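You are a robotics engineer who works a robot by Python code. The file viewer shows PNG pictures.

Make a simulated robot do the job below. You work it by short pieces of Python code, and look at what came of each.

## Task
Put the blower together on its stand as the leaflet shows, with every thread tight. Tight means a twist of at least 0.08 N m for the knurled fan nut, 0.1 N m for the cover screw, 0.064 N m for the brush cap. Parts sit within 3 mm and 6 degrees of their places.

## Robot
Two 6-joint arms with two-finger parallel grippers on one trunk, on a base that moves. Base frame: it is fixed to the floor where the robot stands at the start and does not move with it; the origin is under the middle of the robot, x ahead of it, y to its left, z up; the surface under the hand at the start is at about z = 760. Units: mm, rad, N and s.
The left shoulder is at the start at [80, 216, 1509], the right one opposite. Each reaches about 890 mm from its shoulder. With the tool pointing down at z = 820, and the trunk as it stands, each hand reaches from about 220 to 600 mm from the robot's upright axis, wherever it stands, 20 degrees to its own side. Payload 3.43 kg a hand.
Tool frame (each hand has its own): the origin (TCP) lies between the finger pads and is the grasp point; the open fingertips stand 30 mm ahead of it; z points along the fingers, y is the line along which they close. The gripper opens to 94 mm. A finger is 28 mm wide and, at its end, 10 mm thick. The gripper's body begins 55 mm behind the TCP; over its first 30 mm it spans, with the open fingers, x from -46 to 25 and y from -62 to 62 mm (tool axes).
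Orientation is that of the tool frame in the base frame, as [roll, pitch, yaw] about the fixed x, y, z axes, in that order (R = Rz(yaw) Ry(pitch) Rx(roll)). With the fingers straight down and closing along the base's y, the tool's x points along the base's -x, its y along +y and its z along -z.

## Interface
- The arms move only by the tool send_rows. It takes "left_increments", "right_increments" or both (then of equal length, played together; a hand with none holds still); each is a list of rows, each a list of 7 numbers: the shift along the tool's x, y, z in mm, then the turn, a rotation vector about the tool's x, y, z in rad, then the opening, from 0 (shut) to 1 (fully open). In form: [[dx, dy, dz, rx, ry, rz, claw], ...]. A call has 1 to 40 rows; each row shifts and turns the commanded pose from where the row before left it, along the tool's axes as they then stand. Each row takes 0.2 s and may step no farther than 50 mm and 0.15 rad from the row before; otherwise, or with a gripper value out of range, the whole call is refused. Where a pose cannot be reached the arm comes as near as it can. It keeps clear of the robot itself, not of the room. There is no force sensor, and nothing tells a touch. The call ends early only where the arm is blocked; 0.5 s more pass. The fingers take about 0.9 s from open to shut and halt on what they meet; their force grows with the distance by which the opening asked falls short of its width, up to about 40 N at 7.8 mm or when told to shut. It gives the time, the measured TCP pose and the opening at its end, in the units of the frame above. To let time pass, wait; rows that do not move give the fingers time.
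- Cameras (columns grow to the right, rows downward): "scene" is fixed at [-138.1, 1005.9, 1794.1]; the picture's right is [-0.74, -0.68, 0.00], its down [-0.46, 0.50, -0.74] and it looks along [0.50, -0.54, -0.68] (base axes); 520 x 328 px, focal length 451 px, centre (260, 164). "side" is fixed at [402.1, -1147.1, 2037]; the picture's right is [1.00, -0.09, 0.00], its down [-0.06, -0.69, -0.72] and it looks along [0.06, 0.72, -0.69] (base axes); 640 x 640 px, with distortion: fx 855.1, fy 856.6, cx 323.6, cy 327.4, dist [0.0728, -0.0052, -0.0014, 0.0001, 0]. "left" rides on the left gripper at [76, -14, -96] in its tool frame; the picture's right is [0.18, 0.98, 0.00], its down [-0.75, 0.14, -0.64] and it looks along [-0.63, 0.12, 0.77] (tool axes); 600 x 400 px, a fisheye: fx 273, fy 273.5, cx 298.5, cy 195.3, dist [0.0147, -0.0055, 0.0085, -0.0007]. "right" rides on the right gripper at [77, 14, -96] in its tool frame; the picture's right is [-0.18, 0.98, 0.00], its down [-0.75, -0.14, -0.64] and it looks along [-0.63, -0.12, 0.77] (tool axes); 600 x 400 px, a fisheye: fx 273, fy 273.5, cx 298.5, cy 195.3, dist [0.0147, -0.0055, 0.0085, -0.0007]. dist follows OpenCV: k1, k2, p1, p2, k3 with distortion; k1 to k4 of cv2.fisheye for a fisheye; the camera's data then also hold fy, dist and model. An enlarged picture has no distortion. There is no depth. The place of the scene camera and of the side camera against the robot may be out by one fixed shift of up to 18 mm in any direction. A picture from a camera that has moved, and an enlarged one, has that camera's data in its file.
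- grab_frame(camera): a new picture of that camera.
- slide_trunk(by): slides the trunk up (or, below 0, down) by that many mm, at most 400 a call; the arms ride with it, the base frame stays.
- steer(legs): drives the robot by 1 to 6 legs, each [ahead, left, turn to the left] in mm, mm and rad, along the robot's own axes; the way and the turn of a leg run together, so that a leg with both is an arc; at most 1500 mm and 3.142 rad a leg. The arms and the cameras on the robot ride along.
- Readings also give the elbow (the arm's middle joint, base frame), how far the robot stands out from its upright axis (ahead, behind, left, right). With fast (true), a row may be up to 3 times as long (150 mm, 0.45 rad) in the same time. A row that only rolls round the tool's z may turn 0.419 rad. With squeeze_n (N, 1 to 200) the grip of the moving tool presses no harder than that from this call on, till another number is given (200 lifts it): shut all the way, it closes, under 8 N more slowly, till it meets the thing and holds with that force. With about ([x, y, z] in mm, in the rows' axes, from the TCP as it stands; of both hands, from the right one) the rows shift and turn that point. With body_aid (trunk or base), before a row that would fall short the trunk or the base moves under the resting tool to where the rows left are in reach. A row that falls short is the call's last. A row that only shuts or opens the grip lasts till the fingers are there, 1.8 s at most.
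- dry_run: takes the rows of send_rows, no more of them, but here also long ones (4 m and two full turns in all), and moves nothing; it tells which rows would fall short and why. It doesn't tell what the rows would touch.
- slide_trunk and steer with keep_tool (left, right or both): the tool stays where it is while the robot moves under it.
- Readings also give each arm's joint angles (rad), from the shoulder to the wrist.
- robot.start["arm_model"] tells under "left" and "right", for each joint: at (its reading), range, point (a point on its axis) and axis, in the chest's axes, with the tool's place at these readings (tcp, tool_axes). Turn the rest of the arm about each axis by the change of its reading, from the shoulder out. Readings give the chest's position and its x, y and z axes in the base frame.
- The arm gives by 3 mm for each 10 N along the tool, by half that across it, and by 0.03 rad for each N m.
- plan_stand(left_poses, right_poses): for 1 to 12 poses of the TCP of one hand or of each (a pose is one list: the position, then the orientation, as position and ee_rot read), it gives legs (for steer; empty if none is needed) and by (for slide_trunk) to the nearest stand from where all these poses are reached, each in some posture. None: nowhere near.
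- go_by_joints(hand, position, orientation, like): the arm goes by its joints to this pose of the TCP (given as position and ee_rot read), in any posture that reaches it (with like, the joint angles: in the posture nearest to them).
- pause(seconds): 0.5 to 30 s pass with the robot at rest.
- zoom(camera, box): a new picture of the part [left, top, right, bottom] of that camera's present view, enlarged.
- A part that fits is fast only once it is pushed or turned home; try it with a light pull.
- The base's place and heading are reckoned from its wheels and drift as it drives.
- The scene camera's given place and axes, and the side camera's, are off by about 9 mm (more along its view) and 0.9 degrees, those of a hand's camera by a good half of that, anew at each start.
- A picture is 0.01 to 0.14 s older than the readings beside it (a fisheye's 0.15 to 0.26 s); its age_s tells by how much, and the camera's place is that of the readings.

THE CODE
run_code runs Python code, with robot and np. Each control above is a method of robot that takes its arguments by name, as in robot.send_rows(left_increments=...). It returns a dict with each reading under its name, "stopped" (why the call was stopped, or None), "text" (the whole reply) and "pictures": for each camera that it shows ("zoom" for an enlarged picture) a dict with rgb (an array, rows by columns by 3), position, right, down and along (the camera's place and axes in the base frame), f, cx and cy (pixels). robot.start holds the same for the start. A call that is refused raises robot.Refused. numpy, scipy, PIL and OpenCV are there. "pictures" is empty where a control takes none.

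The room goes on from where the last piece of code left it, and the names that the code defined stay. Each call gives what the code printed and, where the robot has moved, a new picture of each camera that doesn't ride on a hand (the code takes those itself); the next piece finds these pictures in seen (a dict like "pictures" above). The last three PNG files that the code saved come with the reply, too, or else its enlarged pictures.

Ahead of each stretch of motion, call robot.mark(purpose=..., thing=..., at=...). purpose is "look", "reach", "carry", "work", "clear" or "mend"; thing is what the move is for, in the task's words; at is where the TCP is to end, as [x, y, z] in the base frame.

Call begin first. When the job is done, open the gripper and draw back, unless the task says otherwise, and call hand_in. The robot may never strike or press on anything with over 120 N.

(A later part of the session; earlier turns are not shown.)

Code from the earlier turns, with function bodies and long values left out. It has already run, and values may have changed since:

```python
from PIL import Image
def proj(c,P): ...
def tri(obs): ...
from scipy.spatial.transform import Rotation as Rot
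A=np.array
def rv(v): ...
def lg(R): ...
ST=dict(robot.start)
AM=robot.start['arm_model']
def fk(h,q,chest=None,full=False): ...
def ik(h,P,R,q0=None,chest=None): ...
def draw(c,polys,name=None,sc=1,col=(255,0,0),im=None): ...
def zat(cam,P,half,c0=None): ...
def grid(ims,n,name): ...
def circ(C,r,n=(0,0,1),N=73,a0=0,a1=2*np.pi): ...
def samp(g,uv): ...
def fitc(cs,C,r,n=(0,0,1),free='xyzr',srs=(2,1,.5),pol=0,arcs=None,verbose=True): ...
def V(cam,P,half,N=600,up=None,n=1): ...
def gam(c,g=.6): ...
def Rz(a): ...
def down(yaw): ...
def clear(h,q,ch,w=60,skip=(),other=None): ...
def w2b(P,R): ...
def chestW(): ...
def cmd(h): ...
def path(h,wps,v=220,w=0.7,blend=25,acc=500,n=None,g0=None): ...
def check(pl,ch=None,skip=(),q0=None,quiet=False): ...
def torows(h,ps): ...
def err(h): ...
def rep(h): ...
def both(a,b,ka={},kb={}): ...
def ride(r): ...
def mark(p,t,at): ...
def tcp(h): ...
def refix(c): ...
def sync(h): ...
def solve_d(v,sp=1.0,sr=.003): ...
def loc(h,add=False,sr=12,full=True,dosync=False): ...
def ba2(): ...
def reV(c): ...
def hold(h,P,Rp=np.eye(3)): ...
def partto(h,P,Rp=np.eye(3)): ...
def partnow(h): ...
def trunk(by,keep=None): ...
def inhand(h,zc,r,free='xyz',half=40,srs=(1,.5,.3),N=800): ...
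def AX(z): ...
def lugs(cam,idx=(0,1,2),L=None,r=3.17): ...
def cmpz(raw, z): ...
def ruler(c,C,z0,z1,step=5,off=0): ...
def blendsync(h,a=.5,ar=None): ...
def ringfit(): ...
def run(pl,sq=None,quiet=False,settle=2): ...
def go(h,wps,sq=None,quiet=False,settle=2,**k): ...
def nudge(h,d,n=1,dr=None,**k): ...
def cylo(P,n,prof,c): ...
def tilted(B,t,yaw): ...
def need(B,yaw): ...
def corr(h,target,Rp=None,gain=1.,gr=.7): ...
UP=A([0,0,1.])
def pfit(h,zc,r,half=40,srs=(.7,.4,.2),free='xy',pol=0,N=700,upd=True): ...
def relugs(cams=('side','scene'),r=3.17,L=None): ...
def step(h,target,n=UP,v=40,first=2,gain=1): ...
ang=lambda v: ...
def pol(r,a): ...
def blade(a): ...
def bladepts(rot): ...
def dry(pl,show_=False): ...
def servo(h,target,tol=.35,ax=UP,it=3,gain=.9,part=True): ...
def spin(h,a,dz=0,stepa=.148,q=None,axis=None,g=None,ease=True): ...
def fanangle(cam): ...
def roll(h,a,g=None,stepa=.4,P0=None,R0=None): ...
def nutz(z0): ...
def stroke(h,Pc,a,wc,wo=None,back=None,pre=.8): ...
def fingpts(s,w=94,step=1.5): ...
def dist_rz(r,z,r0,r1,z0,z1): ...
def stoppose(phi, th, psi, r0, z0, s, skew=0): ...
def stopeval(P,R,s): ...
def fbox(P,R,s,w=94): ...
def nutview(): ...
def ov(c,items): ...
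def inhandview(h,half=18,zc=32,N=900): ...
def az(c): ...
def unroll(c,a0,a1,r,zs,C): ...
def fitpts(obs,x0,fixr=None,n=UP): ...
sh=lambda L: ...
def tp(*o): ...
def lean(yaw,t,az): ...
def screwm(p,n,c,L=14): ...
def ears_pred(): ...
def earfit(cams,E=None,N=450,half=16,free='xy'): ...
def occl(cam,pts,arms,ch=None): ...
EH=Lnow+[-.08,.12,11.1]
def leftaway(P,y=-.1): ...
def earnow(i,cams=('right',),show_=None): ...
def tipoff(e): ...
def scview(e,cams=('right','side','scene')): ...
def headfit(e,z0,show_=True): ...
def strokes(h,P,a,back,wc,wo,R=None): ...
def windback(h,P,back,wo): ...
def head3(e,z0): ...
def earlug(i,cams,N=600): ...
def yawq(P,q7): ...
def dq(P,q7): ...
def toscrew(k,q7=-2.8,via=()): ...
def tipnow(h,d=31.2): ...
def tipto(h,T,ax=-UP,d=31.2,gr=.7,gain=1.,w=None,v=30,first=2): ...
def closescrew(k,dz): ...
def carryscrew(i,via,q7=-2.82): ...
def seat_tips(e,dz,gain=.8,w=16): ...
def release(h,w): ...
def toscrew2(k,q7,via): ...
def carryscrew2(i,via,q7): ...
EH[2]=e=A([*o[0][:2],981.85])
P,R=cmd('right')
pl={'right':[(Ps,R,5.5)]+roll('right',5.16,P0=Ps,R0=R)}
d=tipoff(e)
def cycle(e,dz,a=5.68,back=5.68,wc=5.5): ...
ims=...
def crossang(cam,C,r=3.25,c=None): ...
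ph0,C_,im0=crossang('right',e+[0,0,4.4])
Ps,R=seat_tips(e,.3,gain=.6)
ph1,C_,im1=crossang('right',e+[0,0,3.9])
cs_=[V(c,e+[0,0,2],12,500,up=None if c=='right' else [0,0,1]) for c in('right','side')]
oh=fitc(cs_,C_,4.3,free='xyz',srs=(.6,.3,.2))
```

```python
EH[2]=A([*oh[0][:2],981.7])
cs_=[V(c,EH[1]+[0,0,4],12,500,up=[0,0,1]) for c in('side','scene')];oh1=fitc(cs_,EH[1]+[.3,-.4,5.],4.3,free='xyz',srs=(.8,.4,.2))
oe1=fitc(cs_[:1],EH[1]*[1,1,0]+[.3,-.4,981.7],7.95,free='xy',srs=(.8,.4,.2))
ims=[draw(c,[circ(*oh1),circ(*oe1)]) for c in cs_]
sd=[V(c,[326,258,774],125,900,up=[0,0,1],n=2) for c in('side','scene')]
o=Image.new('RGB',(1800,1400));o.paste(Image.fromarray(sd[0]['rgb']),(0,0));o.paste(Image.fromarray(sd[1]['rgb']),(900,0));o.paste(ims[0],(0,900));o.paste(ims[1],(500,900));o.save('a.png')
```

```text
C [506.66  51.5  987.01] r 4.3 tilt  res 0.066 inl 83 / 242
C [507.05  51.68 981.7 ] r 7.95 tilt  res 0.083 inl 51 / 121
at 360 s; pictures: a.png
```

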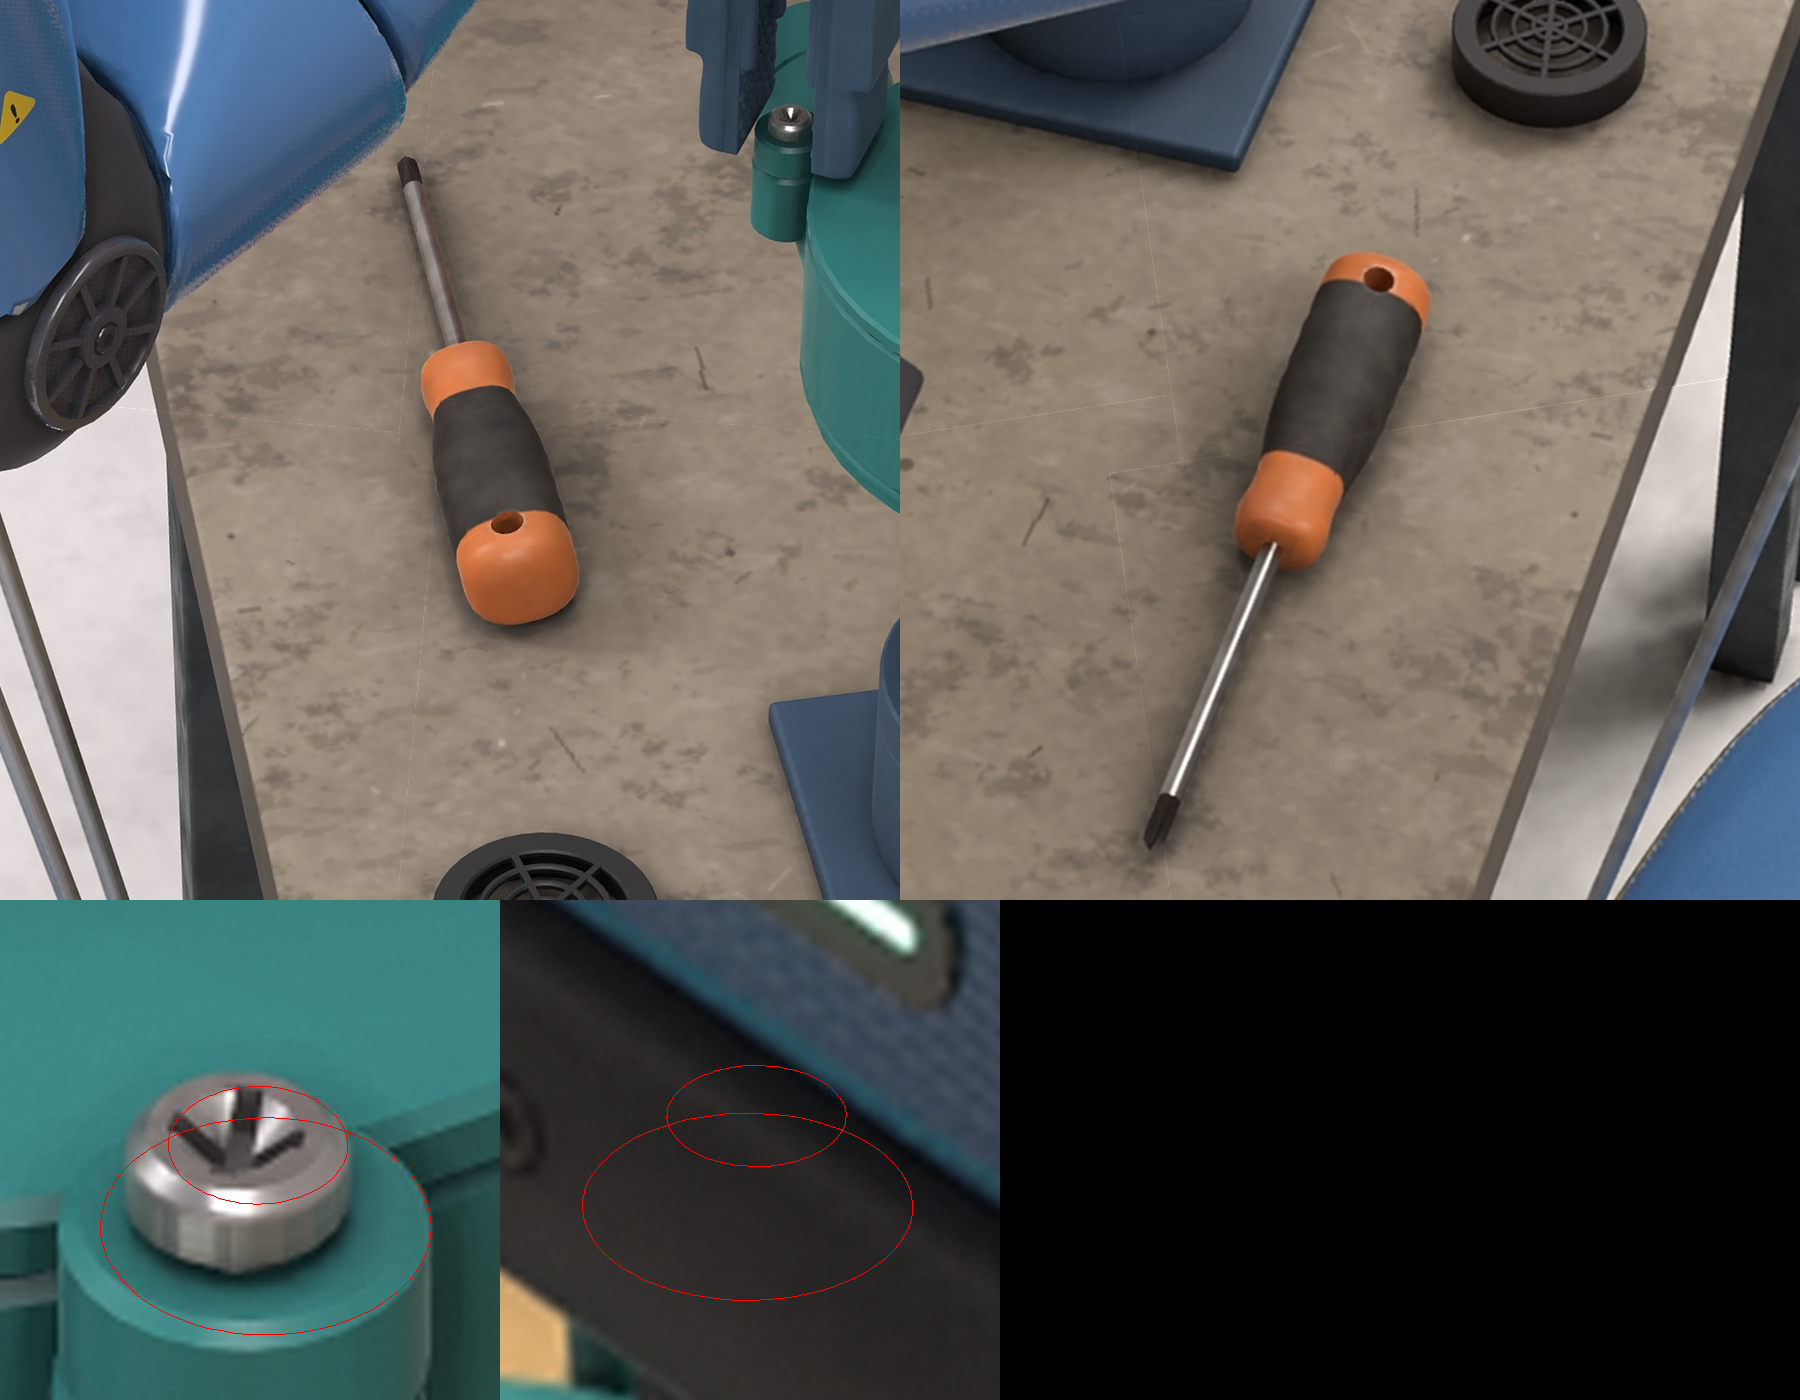

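```python
oe1=fitc(cs_[:1],[505.9,52.7,981.7],7.95,free='xy',srs=(.6,.3,.2));EH[1]=e=oe1[0]
mark('reach','cover screw',e+[0,0,32])
P,R=cmd('right');T=e+[0,0,31.2+8.5];m=A([445,70,1030.])
pl={'right':path('right',[(P+[0,0,16],None,None),(m,dq(m,1.2),17),(T+[0,0,6],dq(T,-.7),None),(T,None,None)],v=150,blend=8)}
print([(p-P).round(0).tolist() for p,r,g in pl['right'][:4]]);check(pl);run(pl,settle=3);loc('right')
ph0,C_,im0=crossang('right',e+[0,0,5.2]);print(tipnow('right')-e);im0.save('a.png')
```

```text
C [506.1   52.82 981.7 ] r 7.95 tilt  res 0.035 inl 69 / 121
[[0.0, -0.0, 9.0], [2.0, -5.0, 16.0], [4.0, -12.0, 16.0], [7.0, -20.0, 17.0]]
right rows 26 ikerr (0.0, 25) margin (0.04, 5) dq 0.16 q [-0.66  0.14  0.    1.78  0.   -1.92 -0.7 ] {'housing': (8, 0)}
right t 365.8 pos [ 505.9   51.7 1021.7] err [-0.2 -1.1  0.3] [ 5. -0.  2.] w 17.4 q [-0.65  0.13  0.    1.79  0.   -1.92 -0.71] chest z 1507.4
loc right (302, 0.08, array([0.04, 0.04, 0.02])) d [-1.12 -0.1  -1.21] [0.3 1.3 4.2] tcp [ 505.6    52.31 1021.79] -cmd [-0.5  -0.51  0.39] [ 3.6 -0.8  2.2]
right cross 73.2 C [505.71  52.63 986.9 ]
[-0.474 -0.4    8.892]
at 366 s; pictures: scene, side, a.png
```

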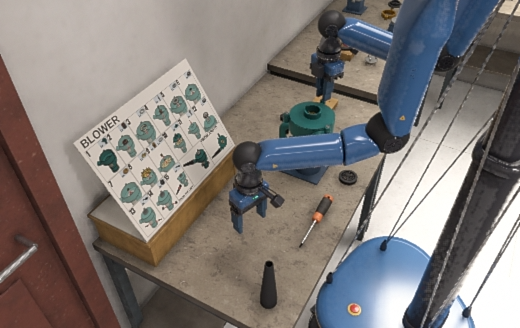

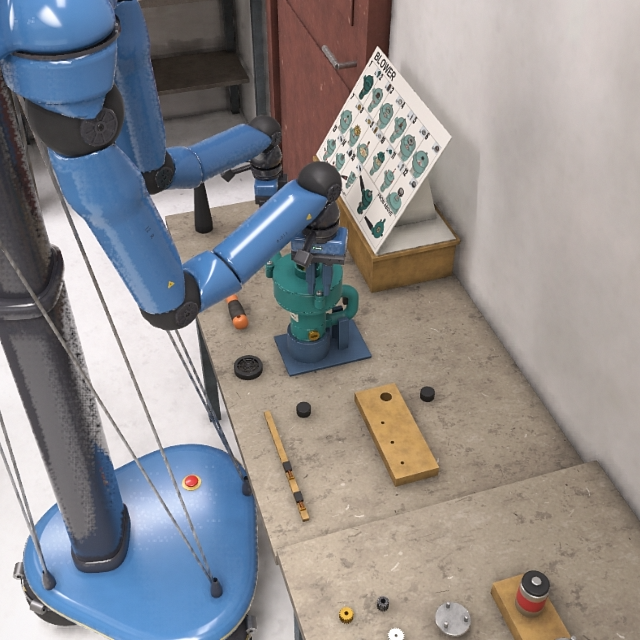

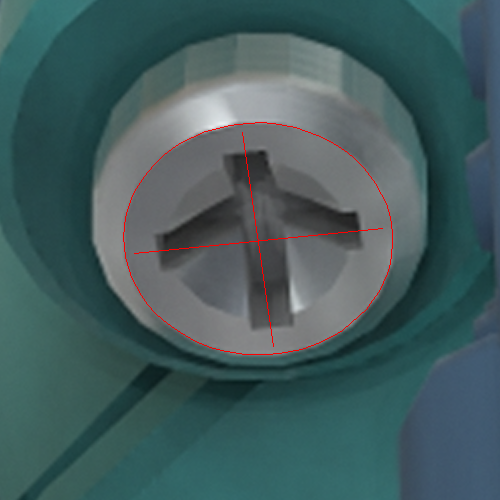

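```python
e=A([505.85,52.7,981.7]);EH[1]=e
mark('work','cover screw',e+[0,0,31.5])
Ps,R=seat_tips(e,1.0,gain=.7);P=cmd('right')[0]
run({'right':[((P+Ps)/2,R,16),(Ps,R,16)]},quiet=True);loc('right');print('tips',(tipnow('right')-e).round(2))
Ps,R=seat_tips(e,.7,gain=.6)
run({'right':[(Ps,R,16)]+strokes('right',Ps,3.56,0,5.5,16)},settle=2,quiet=True)
run({'right':windback('right',Ps,5.68,16)},settle=3,quiet=True);loc('right')
ph1,C_,im0=crossang('right',e+[0,0,4.7]);print('turned',(ph0-ph1)%90,'hand',np.degrees(3.56)%90)
Ps,R=seat_tips(e,.3,gain=.6)
run({'right':[(Ps,R,16)]+strokes('right',Ps,5.68,0,4.5,16)},settle=3,quiet=True);release('right',18)
ph2,C_,im1=crossang('right',e+[0,0,3.9]);print('turned (mod 90)',(ph1-ph2)%90,'hand',np.degrees(5.68)%90)
cs_=[V(c,e+[0,0,2],12,500,up=None if c=='right' else [0,0,1]) for c in('right','side')];oh=fitc(cs_,C_,4.3,free='xyz',srs=(.6,.3,.2))
grid([im0,im1,draw(cs_[1],[circ(*oh)])],3,'a.png')
```

```text
loc right (298, 0.08, array([0.04, 0.04, 0.02])) d [ 0.29 -0.14 -1.01] [-0.1  0.9  0.8] tcp [ 505.62   52.07 1013.5 ] -cmd [-0.63 -0.94 -0.01] [2.4 0.2 1. ]
tips [-0.24 -0.55  0.6 ]
loc right (255, 0.08, array([0.05, 0.04, 0.02])) d [ 1.26  0.78 -0.59] [-0.1  0.5  1.5] tcp [ 506.79   52.26 1013.73] -cmd [ 0.39 -1.08  0.13] [ 3.7 -1.1  1.9]
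right cross 49.7 C [505.96  52.52 986.4 ]
turned 23.49044092462858 hand 23.97297506657307
loc right (222, 0.17, array([0.06, 0.04, 0.04])) d [ 0.78  0.78 -0.31] [-0.3  2.1 -1.1] tcp [ 506.07   52.63 1013.15] -cmd [ 0.25 -0.91  0.08] [ 5.5 -1.8  3.1]
loc right (221, 0.14, array([0.06, 0.05, 0.04])) d [ 1.1   0.69 -0.03] [-1.2 -0.6  1.4] tcp [ 506.39   52.78 1014.03] -cmd [ 0.58 -0.76  0.95] [ 5.7 -2.   2.9]
spring back [0.32 0.15 0.87] tool axes mrad [-0.03  0.25  0.18] -> N m about the tool axis 0.006
right cross 47.5 C [505.87  52.6  985.6 ]
turned (mod 90) 2.189458849482378 hand 55.44002763430757
C [505.83  52.59 985.57] r 4.3 tilt  res 0.041 inl 178 / 242
at 382 s; pictures: scene, side, a.png
```

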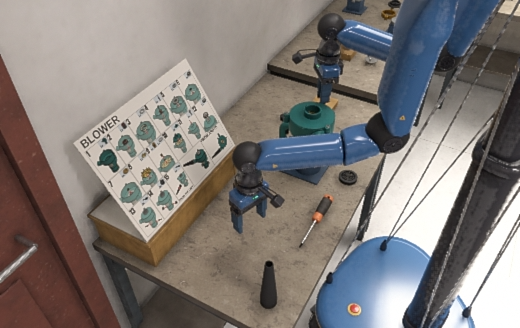

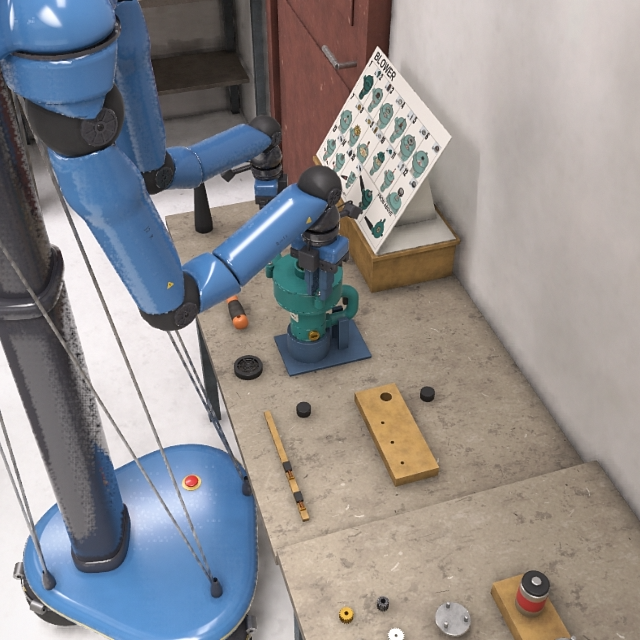

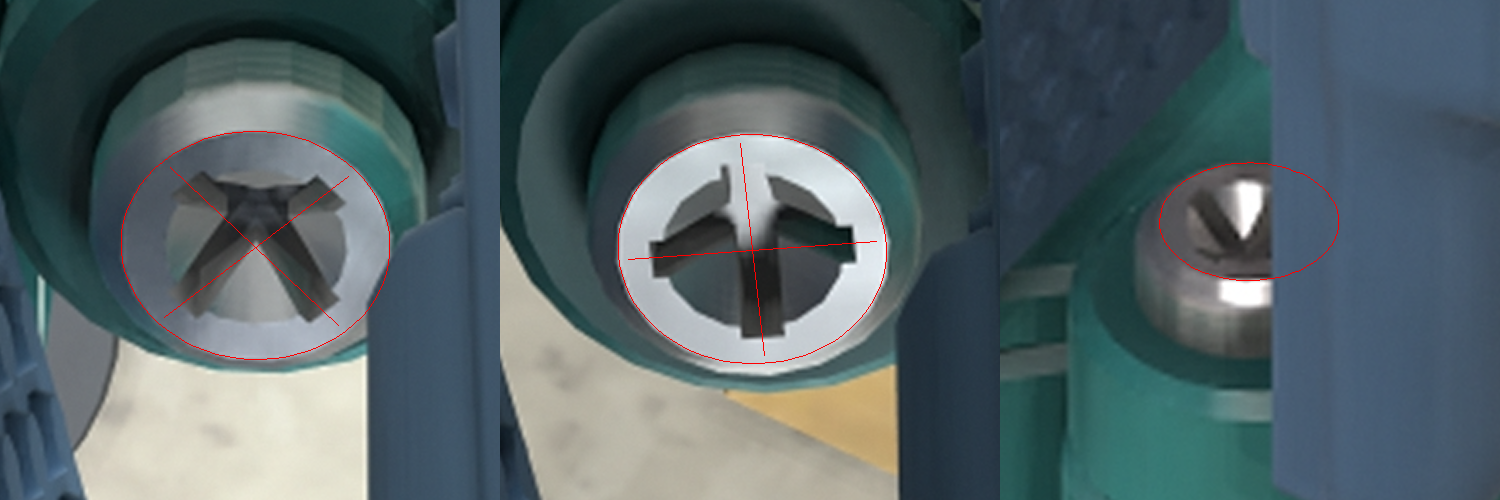

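```python
EH[1]=A([*oh[0][:2],981.7])
tip,er=tri([(sd[0],(406,156)),(sd[1],(1152-900,850))]);print('tip',tip.round(2),er)
hole,er=tri([(sd[0],(507,521)),(sd[1],(1378-900,279))]);print('hole top',hole.round(2),er)
bl,er=tri([(sd[0],(411,184)),(sd[1],(1167-900,800))]);print('black start',bl.round(2),er)
jn=zat if False else None
ts=[V(c,tip+[1.2,-5,0],12,600,up=[0,0,1]) for c in('side','scene')]
hs=[V(c,[339,205,774],70,600,up=[0,0,1],n=2) for c in('side','scene')]
tl_=V('left',tip,15,600);hl=V('left',[339,205,774],70,600)
grid([gam(c,.6) for c in ts+[tl_]]+[gam(c,.7) for c in hs+[hl]],3,'a.png')
```

```text
tip [303.96 397.13 764.34] [0.6733064883394654, 0.6733064883393882]
hole top [344.46 211.33 790.58] [0.028725624719816226, 0.02872562471991011]
black start [307.39 382.42 766.36] [0.3536824228932323, 0.3536824228929846]
at 382 s; pictures: a.png
```

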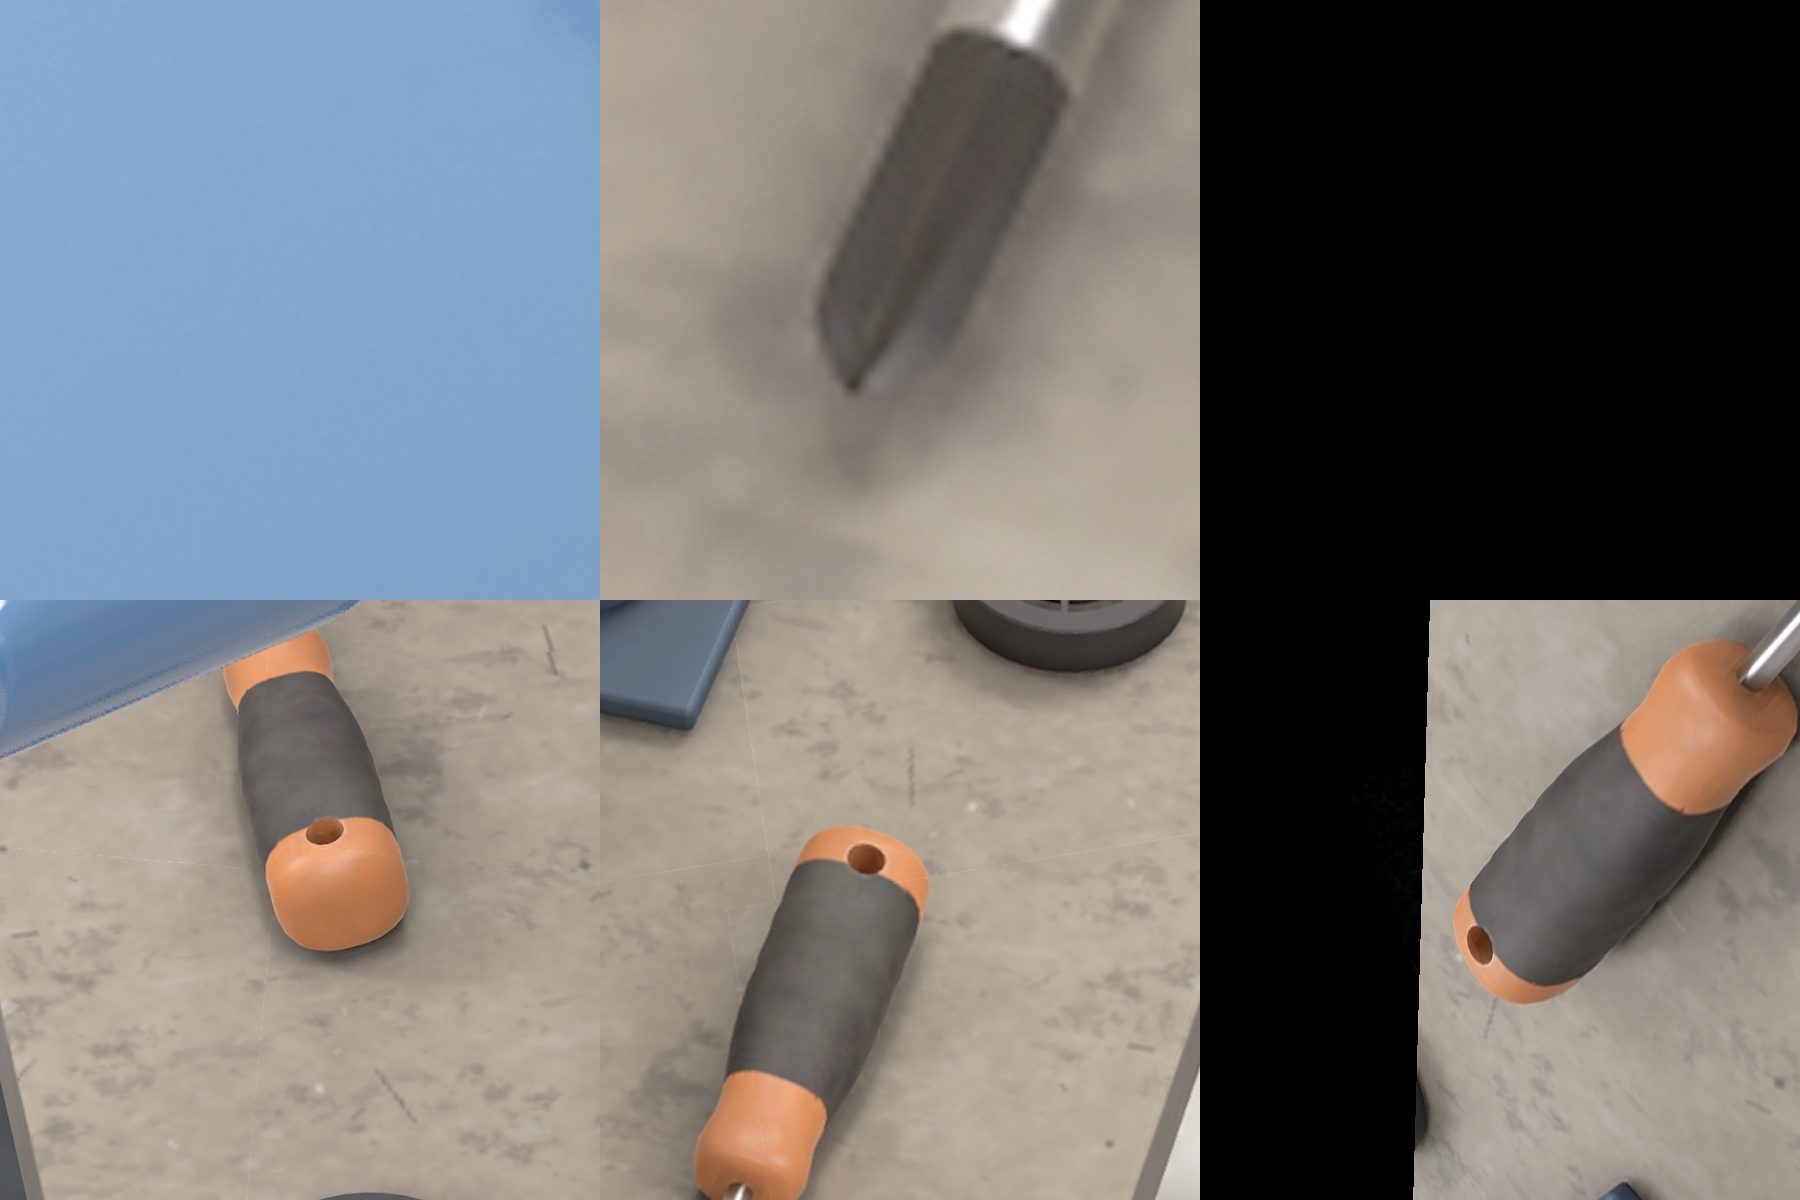

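```python
DH=A([344.46,211.33,775.2]);DT=tip.copy();du=(DT-DH)/np.linalg.norm(DT-DH);DG=DH+30*du;DL=np.linalg.norm(DT-DG);print(du,DG,DL)
ph_0,C0_,im=crossang('scene',EH[0]*[1,1,0]+[.4,-.6,985.6]);ph_0b,C0b,imb=crossang('side',EH[0]*[1,1,0]+[.4,-.6,985.6])
grid([im,imb],2,'a.png')
yD=np.arctan2(du[1],du[0])-np.pi
def drvgrip(al,d=20):
    R=lean(yD,al,yD+np.pi);return DG-R[:,2]*d,R
ch=chestW();qL=A(ST['left_joint angles']);qR=A(ST['right_joint angles'])
for al in(0,.08,.15,.25):
    P,R=drvgrip(al,20+al*12);q,er=ik('right',P,R,qR,ch);print(al,P.round(1),round(er,1),q.round(2),{k:int(v) for k,v in clear('right',q,ch,50,(),('left',qL,70)).items() if v<90})
print(AM['right']['range'])
```

```text
[-0.213  0.975 -0.057] [338.081 240.594 773.489] 160.47655208389114
scene cross 45.6 C [544.43 179.58 985.6 ]
side cross 22.2 C [543.16 178.33 985.6 ]
0 [338.1 240.6 793.5] 0.0 [-1.24  0.56  0.    0.36  0.   -0.92  2.6 ] {'housing': 18, 'table': 4, 'other': 32}
0.08 [338.4 239.  794.4] 0.0 [-1.22  0.43  0.    0.59  0.05 -0.96  2.55] {'housing': 20, 'table': 4, 'other': 47}
0.15 [338.8 237.4 795. ] 0.0 [-1.2   0.37  0.    0.7   0.1  -0.95  2.5 ] {'housing': 15, 'table': 4, 'other': 58}
0.25 [339.3 235.  795.8] 0.0 [-1.17  0.3   0.    0.8   0.18 -0.9   2.42] {'housing': 12, 'table': 4, 'other': 76}
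[[-1.8675, 1.8675], [-1.15192, 2.16421], [0.0, 0.0], [0.03491, 2.56563], [-2.86234, 2.86234], [-2.00713, 2.00713], [-3.00197, 3.00197]]
at 382 s; pictures: a.png
```

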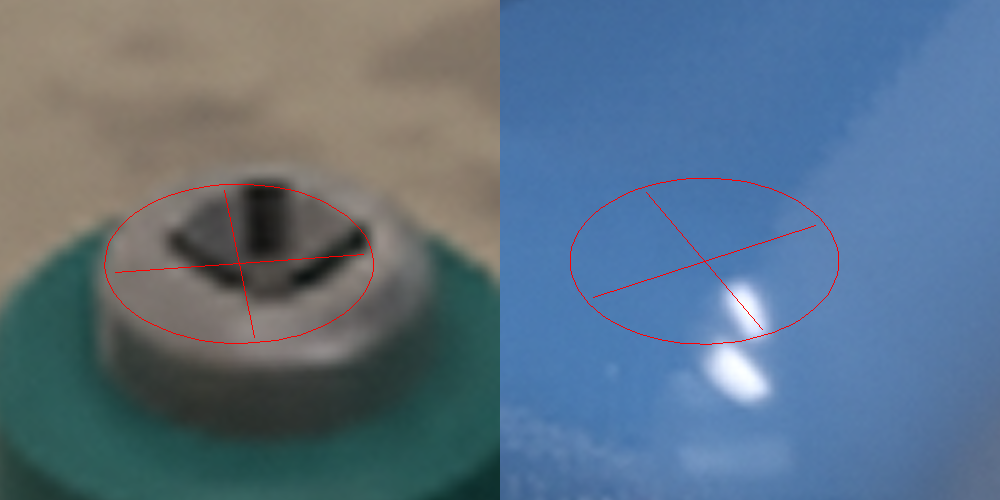

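```python
dz_=-du;dx_=UP-(UP@dz_)*dz_;dx_/=np.linalg.norm(dx_);DR=np.stack([dx_,np.cross(dz_,dx_),dz_],1)
PG,RG=drvgrip(.08,21)
HD=(RG.T@(DT-PG),RG.T@DR);print(HD[0].round(1))
def drvpose(T,psi,H=None):
    q,Q=H or HD;R=Rz(psi+np.pi)@Q.T;return A(T,float)-R@q,R
qg=ik('right',PG,RG,qR,ch)[0]
HEAD=A([[544.7,178.3,985.6],[505.83,52.59,985.6],[416.67,149.08,985.6]])
for i in range(3):
    for psi in(135,110,55,45,30,15,-45):
        P,R=drvpose(HEAD[i],np.radians(psi));best=None
        for q0 in([-.5,-.2,0,2,0,-.5,0],[-.5,-.2,0,2,1.2,-.7,-1.2],[-.5,-.2,0,2,-1.2,-.7,1.2]):
            q,er=ik('right',P,R,q0,ch)
            if best is None or er<best[1]-.01: best=(q,er)
        q,er=best;pts=fk('right',q,ch,True)[2]
        print(i,psi,round(er,1),q.round(2),'elb',pts[3].round(0),'wr',pts[5].round(0),occl('side',[HEAD[i]],[('right',q,30)]),occl('scene',[HEAD[i]],[('right',q,30)]),{k:int(v) for k,v in clear('right',q,ch,30,(),('left',qL,70)).items() if v<60})
```

```text
[159.    0.   42.9]
0 135 0.0 [-0.39  0.61  0.    0.9   1.4  -1.96 -1.69] elb [ 411.  -99. 1232.] wr [ 703.   20. 1177.] [-31] [112] {}
0 110 0.0 [-0.35  0.29  0.    1.42  1.44 -1.59 -1.44] elb [ 321. -142. 1171.] wr [ 621.  -32. 1177.] [-25] [107] {}
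0 55 0.0 [-0.68 -0.18  0.    1.96  0.67 -0.45 -0.66] elb [ 170. -206. 1144.] wr [ 416.   -5. 1177.] [36] [98] {}
0 45 0.0 [-0.82 -0.19  0.    1.98 -0.09 -0.36  0.09] elb [ 169. -212. 1145.] wr [ 386.   20. 1177.] [47] [99] {}
0 30 0.0 [-1.01 -0.15  0.    1.94 -0.96 -0.6   0.94] elb [ 182. -203. 1144.] wr [ 351.   66. 1177.] [59] [98] {}
0 15 0.0 [-1.15 -0.04  0.    1.84 -1.23 -0.95  1.19] elb [ 199. -170. 1144.] wr [ 328.  120. 1177.] [77] [77] {'other': 59}
0 -45 0.0 [-1.21  0.65  0.    0.84 -1.38 -1.98  1.72] elb [ 277.   43. 1240.] wr [ 386.  337. 1177.] [99] [-13] {'other': 3}
1 135 41.4 [-0.18  0.26  0.    1.44 -1.64  2.01  1.63] elb [ 319. -166. 1167.] wr [ 633. -110. 1171.] [-32] [101] {}
1 110 0.0 [-0.08  0.1   0.    1.66  1.48 -1.86 -1.4 ] elb [ 265. -183. 1151.] wr [ 582. -158. 1177.] [-29] [111] {}
1 55 0.0 [-0.3  -0.45  0.    2.17  1.17 -0.72 -1.17] elb [  72. -226. 1165.] wr [ 377. -131. 1177.] [29] [102] {}
1 45 0.0 [-0.49 -0.5   0.    2.2   0.84 -0.4  -0.84] elb [  65. -256. 1172.] wr [ 347. -106. 1177.] [39] [102] {}
1 30 0.0 [-0.82 -0.5   0.    2.2  -0.84 -0.4   0.84] elb [  94. -293. 1172.] wr [ 312.  -59. 1177.] [53] [103] {}
1 15 0.0 [-1.08 -0.41  0.    2.15 -1.24 -0.87  1.23] elb [ 138. -286. 1161.] wr [ 290.   -5. 1177.] [73] [88] {}
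1 -45 0.0 [-1.2   0.21  0.    1.53 -1.5  -2.    1.45] elb [ 231.  -86. 1160.] wr [ 348.  211. 1177.] [94] [2] {'other': 32}
2 135 0.0 [-0.44  0.19  0.    1.55  1.49 -1.93 -1.44] elb [ 286. -145. 1159.] wr [ 575.   -9. 1177.] [-25] [109] {}
2 110 0.0 [-0.4  -0.07  0.    1.86  1.43 -1.55 -1.35] elb [ 200. -185. 1144.] wr [ 493.  -61. 1177.] [-30] [106] {}
2 55 0.0 [-1.01 -0.49  0.    2.19 -0.17 -0.28  0.18] elb [ 118. -305. 1170.] wr [ 288.  -34. 1177.] [42] [96] {}
2 45 0.0 [-1.21 -0.46  0.    2.18 -0.99 -0.51  0.99] elb [ 146. -308. 1166.] wr [ 258.   -9. 1177.] [48] [96] {}
2 30 0.0 [-1.43 -0.35  0.    2.11 -1.26 -0.96  1.24] elb [ 178. -279. 1155.] wr [ 223.   37. 1177.] [63] [97] {}
2 15 0.0 [-1.53 -0.21  0.    1.99 -1.37 -1.31  1.31] elb [ 189. -227. 1145.] wr [ 200.   91. 1177.] [84] [83] {'other': 32}
2 -45 50.0 [-1.43  0.31  0.    1.37  1.65  2.01 -1.61] elb [ 210.  -46. 1173.] wr [ 254.  271. 1171.] [96] [4] {'other': -64}
at 382 s; pictures: none, as the robot has not moved
```

```python
def drylong(h,poses):
    r=robot.dry_run(**{h+'_increments':torows(h,poses)});return r['text'][:420]
P0,R0=cmd('right')
for al in(.08,.2,.3):
    PG,RG=drvgrip(al,20+12*al);HD=(RG.T@(DT-PG),RG.T@DR)
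    seq=[(P0+[0,0,20],R0,40),(A([380,50,1030.]),dq([380,50],2.7),50),(PG+[-15,-20,130],RG,50),(PG,RG,50),(PG+[-10,-10,200],RG,26)]
    seq+=[(*drvpose(HEAD[2]+[-30,20,30],np.radians(60)),26)]
    for i,a in((2,37),(0,39),(1,47)):
        seq+=[(*drvpose(HEAD[i]+[0,0,20],np.radians(a+6)),26),(*drvpose(HEAD[i],np.radians(a+6)),26),(*drvpose(HEAD[i],np.radians(a-25)),26),(*drvpose(HEAD[i]+[0,0,20],np.radians(a-25)),26)]
    q=qR;qq=[]
    for P,R,g in seq:
        q,er=ik('right',P,R,q,ch);qq.append(q[4:].round(1).tolist())
    print(al,drylong('right',seq));print(qq)
```

```text
0.08 right hand would fall short: row 3, 4, 5, 6, 7, 8, 9, 10, 11, 12, 13, 14, 15, 16, 17, 18 (row 3: the arm would meet the robot's body; short by 130.0 mm and 0.279 rad; another posture of the arm reaches the last pose; with body_aid the robot looks for a place from which the rows are in reach)
[[0.0, -2.0, 2.9], [0.0, -2.0, 2.7], [0.0, -1.5, 2.6], [0.1, -1.0, 2.5], [0.0, -1.7, 2.6], [-0.1, -0.4, 0.1], [-1.0, -0.6, 1.0], [-1.1, -0.6, 1.0], [-1.4, -1.4, 1.3], [-1.4, -1.4, 1.3], [-0.1, -0.4, 0.1], [-0.1, -0.4, 0.1], [-1.2, -1.0, 1.2], [-1.2, -1.0, 1.1], [1.1, -0.7, -1.0], [1.1, -0.7, -1.1], [-1.1, -0.7, 1.1], [-1.1, -0.7, 1.0]]
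0.2 right hand would fall short: row 3, 4, 5, 6, 7, 8, 9, 10, 11, 12, 13, 14, 15, 16, 17, 18 (row 3: the arm would meet the robot's body; short by 116.0 mm and 0.279 rad; another posture of the arm reaches the last pose; with body_aid the robot looks for a place from which the rows are in reach)
[[0.0, -2.0, 2.9], [0.0, -2.0, 2.7], [0.1, -1.4, 2.6], [0.1, -0.9, 2.5], [0.1, -1.7, 2.6], [-0.1, -0.6, 0.1], [-0.7, -0.7, 0.7], [-0.8, -0.7, 0.8], [-1.2, -1.4, 1.2], [-1.2, -1.4, 1.1], [-0.1, -0.6, 0.1], [-0.1, -0.6, 0.1], [-1.1, -1.1, 1.0], [-1.0, -1.1, 1.0], [0.8, -0.8, -0.8], [0.9, -0.8, -0.9], [-0.9, -0.8, 0.9], [-0.8, -0.8, 0.8]]
0.3 right hand would fall short: row 3, 4, 5, 6, 7, 8, 9, 10, 11, 12, 13, 14, 15, 16, 17, 18 (row 3: the arm would meet the robot's body; short by 102.0 mm and 0.262 rad; another posture of the arm reaches the last pose; with body_aid the robot looks for a place from which the rows are in reach)
[[0.0, -2.0, 2.9], [0.0, -2.0, 2.7], [0.2, -1.4, 2.5], [0.2, -0.9, 2.4], [0.2, -1.6, 2.5], [-0.1, -0.8, 0.1], [-0.6, -0.9, 0.6], [-0.6, -0.8, 0.6], [-1.1, -1.5, 1.1], [-1.1, -1.5, 1.1], [-0.0, -0.8, 0.0], [-0.0, -0.7, 0.0], [-0.9, -1.1, 0.9], [-0.9, -1.2, 0.9], [0.7, -0.9, -0.7], [0.7, -0.9, -0.7], [-0.7, -0.9, 0.7], [-0.7, -0.9, 0.7]]
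at 382 s; pictures: scene, side
```

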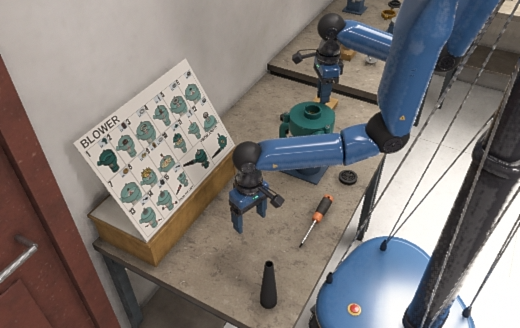

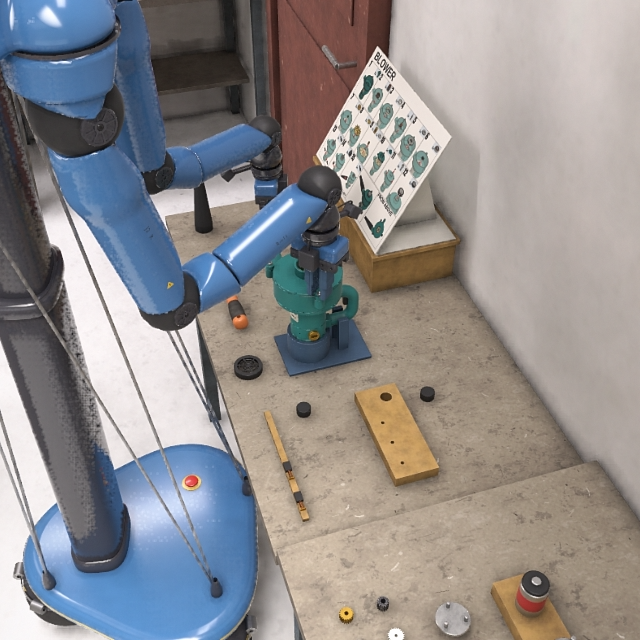

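```python
P0,R0=cmd('left')
for flip in(0,1):
  for al in(0,.15,.3):
    R=lean(yD+flip*np.pi,al,yD+np.pi);PG=DG-R[:,2]*(20+12*al);RG=R
    q,er=ik('left',PG,RG,qL,ch)
    Rm=R0@rv(lg(R0.T@RG)*.5)
    seq=[(A([410,350,860.]),Rm,50),(PG+[15,20,50],RG,50),(PG,RG,50),(PG+[0,0,60],RG,26)]
    print(flip,al,round(er,1),q.round(2),{k:int(v) for k,v in clear('left',q,ch,50).items() if v<90},drylong('left',seq)[:200])
```

```text
0 0 0.0 [-0.01 -0.45  0.    1.59  0.   -1.14 -1.35] {'housing': 18, 'table': 4} every row is in reach
0 0.15 0.0 [-0.22 -0.42  0.    1.57 -0.15 -1.21 -1.08] {'housing': 15, 'table': 4} every row is in reach
0 0.3 0.0 [-0.4  -0.37  0.    1.52 -0.25 -1.33 -0.88] {'housing': 6, 'table': 4} every row is in reach
1 0 0.0 [-0.01 -0.45  0.    1.59  0.   -1.14  1.8 ] {'housing': 25, 'table': 4} every row is in reach
1 0.15 0.0 [-0.22 -0.42  0.    1.57 -0.15 -1.21  2.06] {'housing': 16, 'table': 4} every row is in reach
1 0.3 0.0 [-0.4  -0.37  0.    1.52 -0.25 -1.33  2.26] {'housing': 6, 'table': 4} every row is in reach
at 382 s; pictures: scene, side
```

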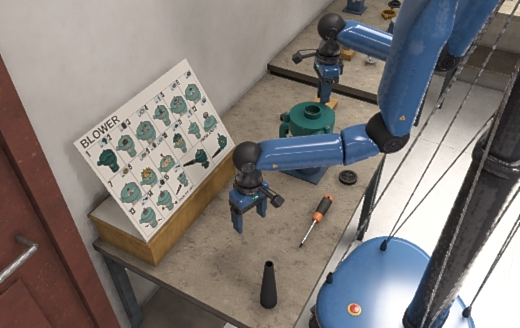

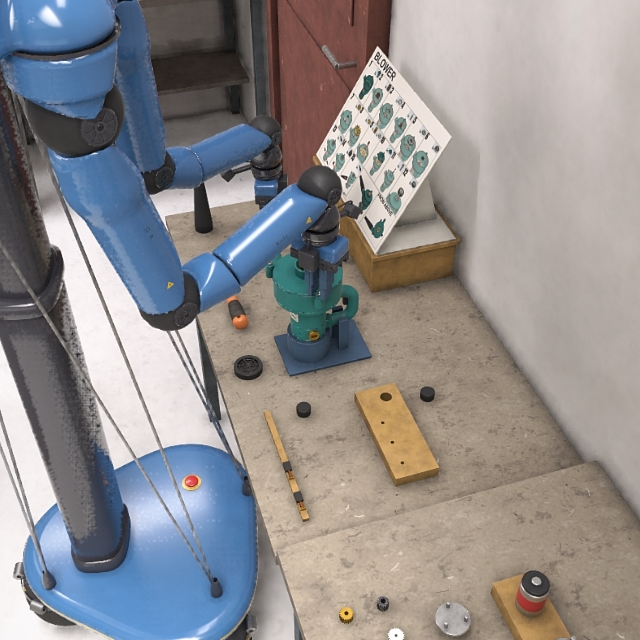

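```python
def p6b(P,R):
    p,r=w2b(P,R);return [*map(float,p),*map(float,Rot.from_matrix(r).as_euler('xyz'))]
CR=[39.5,47.5,37.3]
for flip in(0,1):
  for al in(0.05,.2):
    RG=lean(yD+flip*np.pi,al,yD+np.pi);PG=DG-RG[:,2]*(20+12*al);HD=(RG.T@(DT-PG),RG.T@DR)
    qg=ik('left',PG,RG,qL,ch)[0];ps=[p6b(PG,RG)]
    print('flip',flip,'al',al)
    for i in(0,1,2):
        for a in(CR[i]-90+5,CR[i]-90-22):
            P,R=drvpose(HEAD[i],np.radians(a));ps.append(p6b(P,R));best=None
            for q0 in([0,-.3,0,2,-1.4,-1.3,1.3-flip*np.pi],[0,-.3,0,2,-1.4,-1.3,1.3+flip*np.pi-2*np.pi*flip]):
                q,er=ik('left',P,R,q0,ch)
                if best is None or er<best[1]-.01: best=(q,er)
            q,er=best;pts=fk('left',q,ch,True)[2]
            print(' ',i,a,round(er,1),q.round(2),'elb',pts[3].round(0),'wr',pts[5].round(0),occl('side',[HEAD[i]],[('left',q,30)]),occl('scene',[HEAD[i]],[('left',q,30)]),{k:int(v) for k,v in clear('left',q,ch,30).items() if v<60})
    r=robot.plan_stand(left_poses=ps);print(r['text'][:300])
```

```text
flip 0 al 0.05
  0 -45.5 0.0 [ 0.45 -0.38  0.    2.11 -1.73  1.27  1.77] elb [ 100.  198. 1157.] wr [ 387.  338. 1170.] [99] [-18] {}
  0 -72.5 0.0 [ 0.48 -0.09  0.    1.86 -1.64  1.76  1.75] elb [ 195.  245. 1143.] wr [ 477.  392. 1170.] [105] [-41] {}
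  1 -37.5 0.0 [-0.37 -0.59  0.    2.23  1.03 -0.33 -1.04] elb [  30.  304. 1186.] wr [ 328.  189. 1170.] [92] [30] {}
  1 -64.5 0.0 [ 0.06 -0.38  0.    2.11 -1.75  1.21  1.78] elb [  90.  236. 1157.] wr [ 409.  255. 1170.] [98] [-35] {}
  2 -47.7 0.0 [ 0.76 -0.72  0.    2.28 -1.68  1.6   1.55] elb [  37.   95. 1211.] wr [ 266.  315. 1170.] [99] [-4] {}
  2 -74.7 0.0 [ 0.63 -0.41  0.    2.13 -1.63  1.95  1.69] elb [ 100.  176. 1161.] wr [ 357.  365. 1170.] [106] [-29] {}
legs: [[-150.0, 0.0, 0.0]]
by: -100.0
flip 0 al 0.2
  0 -45.5 0.0 [ 0.43 -0.37  0.    2.2   1.22 -1.32 -1.22] elb [ 104.  202. 1156.] wr [ 390.  335. 1204.] [101] [4] {}
  0 -72.5 0.0 [ 0.47 -0.08  0.    1.95  1.37 -1.8  -1.31] elb [ 198.  246. 1143.] wr [ 479.  388. 1204.] [108] [-20] {}
  1 -37.5 0.0 [-0.38 -0.58  0.    2.33  0.57 -0.52 -0.58] elb [  34.  303. 1184.] wr [ 331.  186. 1204.] [94] [37] {}
  1 -64.5 0.0 [ 0.04 -0.36  0.    2.2   1.2  -1.27 -1.19] elb [  95.  238. 1156.] wr [ 411.  251. 1204.] [101] [-9] {}
  2 -47.7 0.0 [ 0.72 -0.73  0.    2.39  1.31 -1.58 -1.48] elb [  29.  100. 1213.] wr [ 269.  312. 1204.] [101] [9] {}
  2 -74.7 0.0 [ 0.61 -0.41  0.    2.23  1.39 -1.96 -1.4 ] elb [ 100.  179. 1160.] wr [ 359.  361. 1204.] [108] [-12] {}
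legs: [[-150.0, 0.0, 0.0]]
by: -100.0
flip 1 al 0.05
  0 -45.5 0.0 [ 0.45 -0.38  0.    2.11 -1.73  1.27 -1.37] elb [ 100.  198. 1157.] wr [ 388.  338. 1170.] [97] [-18] {}
  0 -72.5 0.0 [ 0.48 -0.09  0.    1.86 -1.64  1.76 -1.39] elb [ 195.  245. 1143.] wr [ 477.  392. 1170.] [102] [-41] {}
  1 -37.5 22.6 [-0.58 -0.61  0.    2.23 -0.14 -0.15 -3.  ] elb [  43.  338. 1188.] wr [ 310.  164. 1168.] [84] [27] {}
  1 -64.5 0.0 [ 0.06 -0.38  0.    2.11 -1.75  1.21 -1.36] elb [  90.  236. 1157.] wr [ 409.  255. 1170.] [95] [-35] {}
  2 -47.7 0.0 [ 0.76 -0.72  0.    2.28 -1.68  1.6  -1.59] elb [  37.   95. 1211.] wr [ 266.  315. 1170.] [97] [-5] {}
  2 -74.7 0.0 [ 0.63 -0.41  0.    2.13 -1.63  1.95 -1.46] elb [ 100.  176. 1161.] wr [ 358.  365. 1170.] [103] [-29] {}
legs: [[-150.0, 0.0, 0.0]]
by: -100.0
flip 1 al 0.2
  0 -45.5 115.7 [-0.35 -0.64  0.    2.31 -0.19 -0.3  -3.  ] elb [  14.  306. 1195.] wr [ 314.  197. 1188.] [64] [68] {}
  0 -72.5 0.0 [ 0.47 -0.08  0.    1.95 -1.77  1.8  -1.31] elb [ 199.  246. 1143.] wr [ 479.  388. 1204.] [105] [-20] {}
  1 -37.5 25.3 [-0.61 -0.59  0.    2.33 -0.15 -0.41 -3.  ] elb [  48.  340. 1187.] wr [ 311.  159. 1201.] [85] [41] {}
  1 -64.5 111.0 [-0.7  -0.61  0.    2.3  -0.19 -0.32 -3.  ] elb [  53.  357. 1190.] wr [ 298.  151. 1188.] [73] [49] {}
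  2 -47.7 71.3 [-0.58 -1.02  0.    2.44 -0.2  -0.12 -3.  ] elb [ -51.  400. 1285.] wr [ 207.  231. 1203.] [79] [52] {}
  2 -74.7 145.2 [-0.79 -1.06  0.    2.46 -0.28 -0.12 -3.  ] elb [ -20.  453. 1297.] wr [ 197.  235. 1208.] [89] [72] {}
legs: [[-150.0, 0.0, 0.0]]
by: -100.0
at 382 s; pictures: scene, side
```

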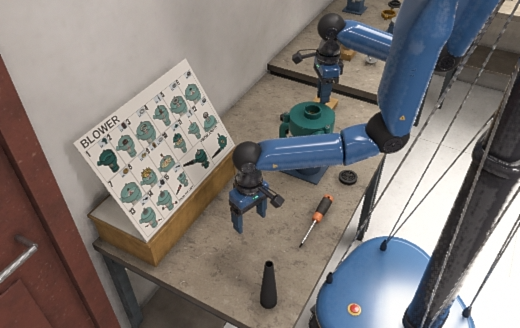

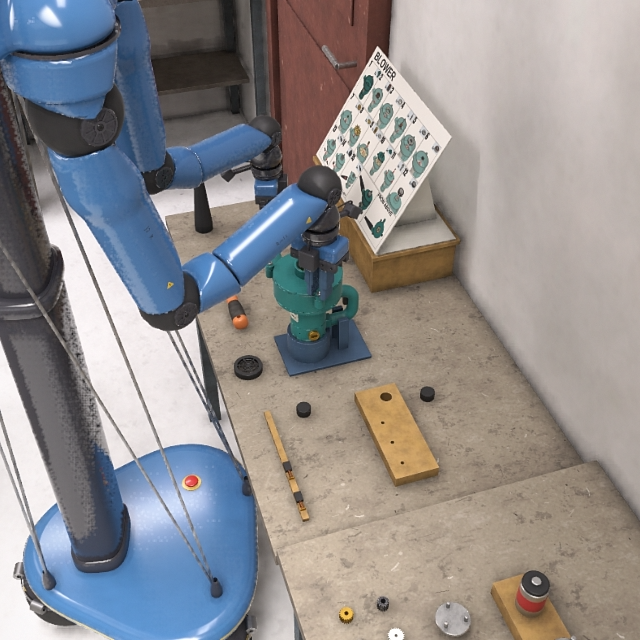

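```python
chB=(ch[0]+[-150,0,0],ch[1])
al=.12;RG=lean(yD+np.pi,al,yD+np.pi);PG=DG-RG[:,2]*(20+12*al);HD=(RG.T@(DT-PG),RG.T@DR)
q,er=ik('left',PG,RG,[0,-.2,0,1.4,0,-1.2,1.9],chB);print(round(er,1),q.round(2),{k:int(v) for k,v in clear('left',q,chB,50).items() if v<90})
for i in(2,0,1):
    for a in(CR[i]-90+5,CR[i]-90-22):
        P,R=drvpose(HEAD[i],np.radians(a));q,er=ik('left',P,R,[0,-.3,0,2,1.2,-1.3,1.9],chB);pts=fk('left',q,chB,True)[2]
        print(' ',i,a,round(er,1),q.round(2),'elb',pts[3].round(0),'wr',pts[5].round(0),occl('side',[HEAD[i]],[('left',q,30)],chB),occl('scene',[HEAD[i]],[('left',q,30)],chB),{k:int(v) for k,v in clear('left',q,chB,30).items() if v<60})
P,R=cmd('right');m=A([560,-130,1005.])
PLw=A([480,345,935.]);RLw=down(yD+np.pi)
pl=both([(PLw,RLw,52)],[(P+[0,0,18],None,None),(m,dq(m,1.2),60)],ka=dict(v=200),kb=dict(v=200,blend=8))
qs,_=check(pl);print(dry(pl)['text'][:200])
for t in(.25,.5,.75,1):
    c_=(ch[0]+[-150*t,0,0],ch[1]);print([{k:int(v) for k,v in clear(h,qs[h],c_,60).items() if v<70} for h in qs])
print(occl('side',HEAD,[('right',qs['right'],60)],chB))
```

```text
0.0 [-0.09 -0.05  0.    1.26 -0.12 -1.25  1.92] {'housing': 17, 'table': 4}
  2 -47.7 0.0 [ 0.31 -0.32  0.    2.12  1.29 -1.2   1.89] elb [ -36.  218. 1152.] wr [ 267.  314. 1186.] [97] [0] {}
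  2 -74.7 0.0 [ 0.36 -0.04  0.    1.86  1.42 -1.71  1.8 ] elb [  62.  251. 1144.] wr [ 358.  364. 1186.] [104] [-34] {}
  0 -45.5 0.0 [ 0.27  0.02  0.    1.79  1.25 -1.13  1.93] elb [  83.  254. 1146.] wr [ 389.  337. 1186.] [97] [-8] {}
  0 -72.5 0.0 [ 0.33  0.3   0.    1.43  1.4  -1.62  1.72] elb [ 175.  288. 1173.] wr [ 478.  391. 1186.] [103] [-32] {}
  1 -37.5 0.0 [-0.19 -0.16  0.    1.98  0.86 -0.63  2.3 ] elb [  18.  246. 1144.] wr [ 329.  188. 1186.] [91] [17] {}
  1 -64.5 0.0 [ 0.03  0.04  0.    1.76  1.29 -1.22  1.9 ] elb [  93.  244. 1147.] wr [ 410.  254. 1186.] [96] [-25] {}
left rows 16 ikerr (0.0, 15) margin (0.33, 5) dq 0.17 q [ 0.34 -0.13  0.    1.81 -0.   -1.68  1.44] {}
right rows 16 ikerr (0.0, 15) margin (0.06, 5) dq 0.14 q [-0.16  0.06  0.    1.82  0.   -1.88  1.2 ] {'housing': (5, 0)}
every row is in reach
[{'housing': 67}, {}]
[{'housing': 59}, {}]
[{'housing': 64}, {}]
[{}, {}]
[58, 24, -40]
at 382 s; pictures: scene, side
```

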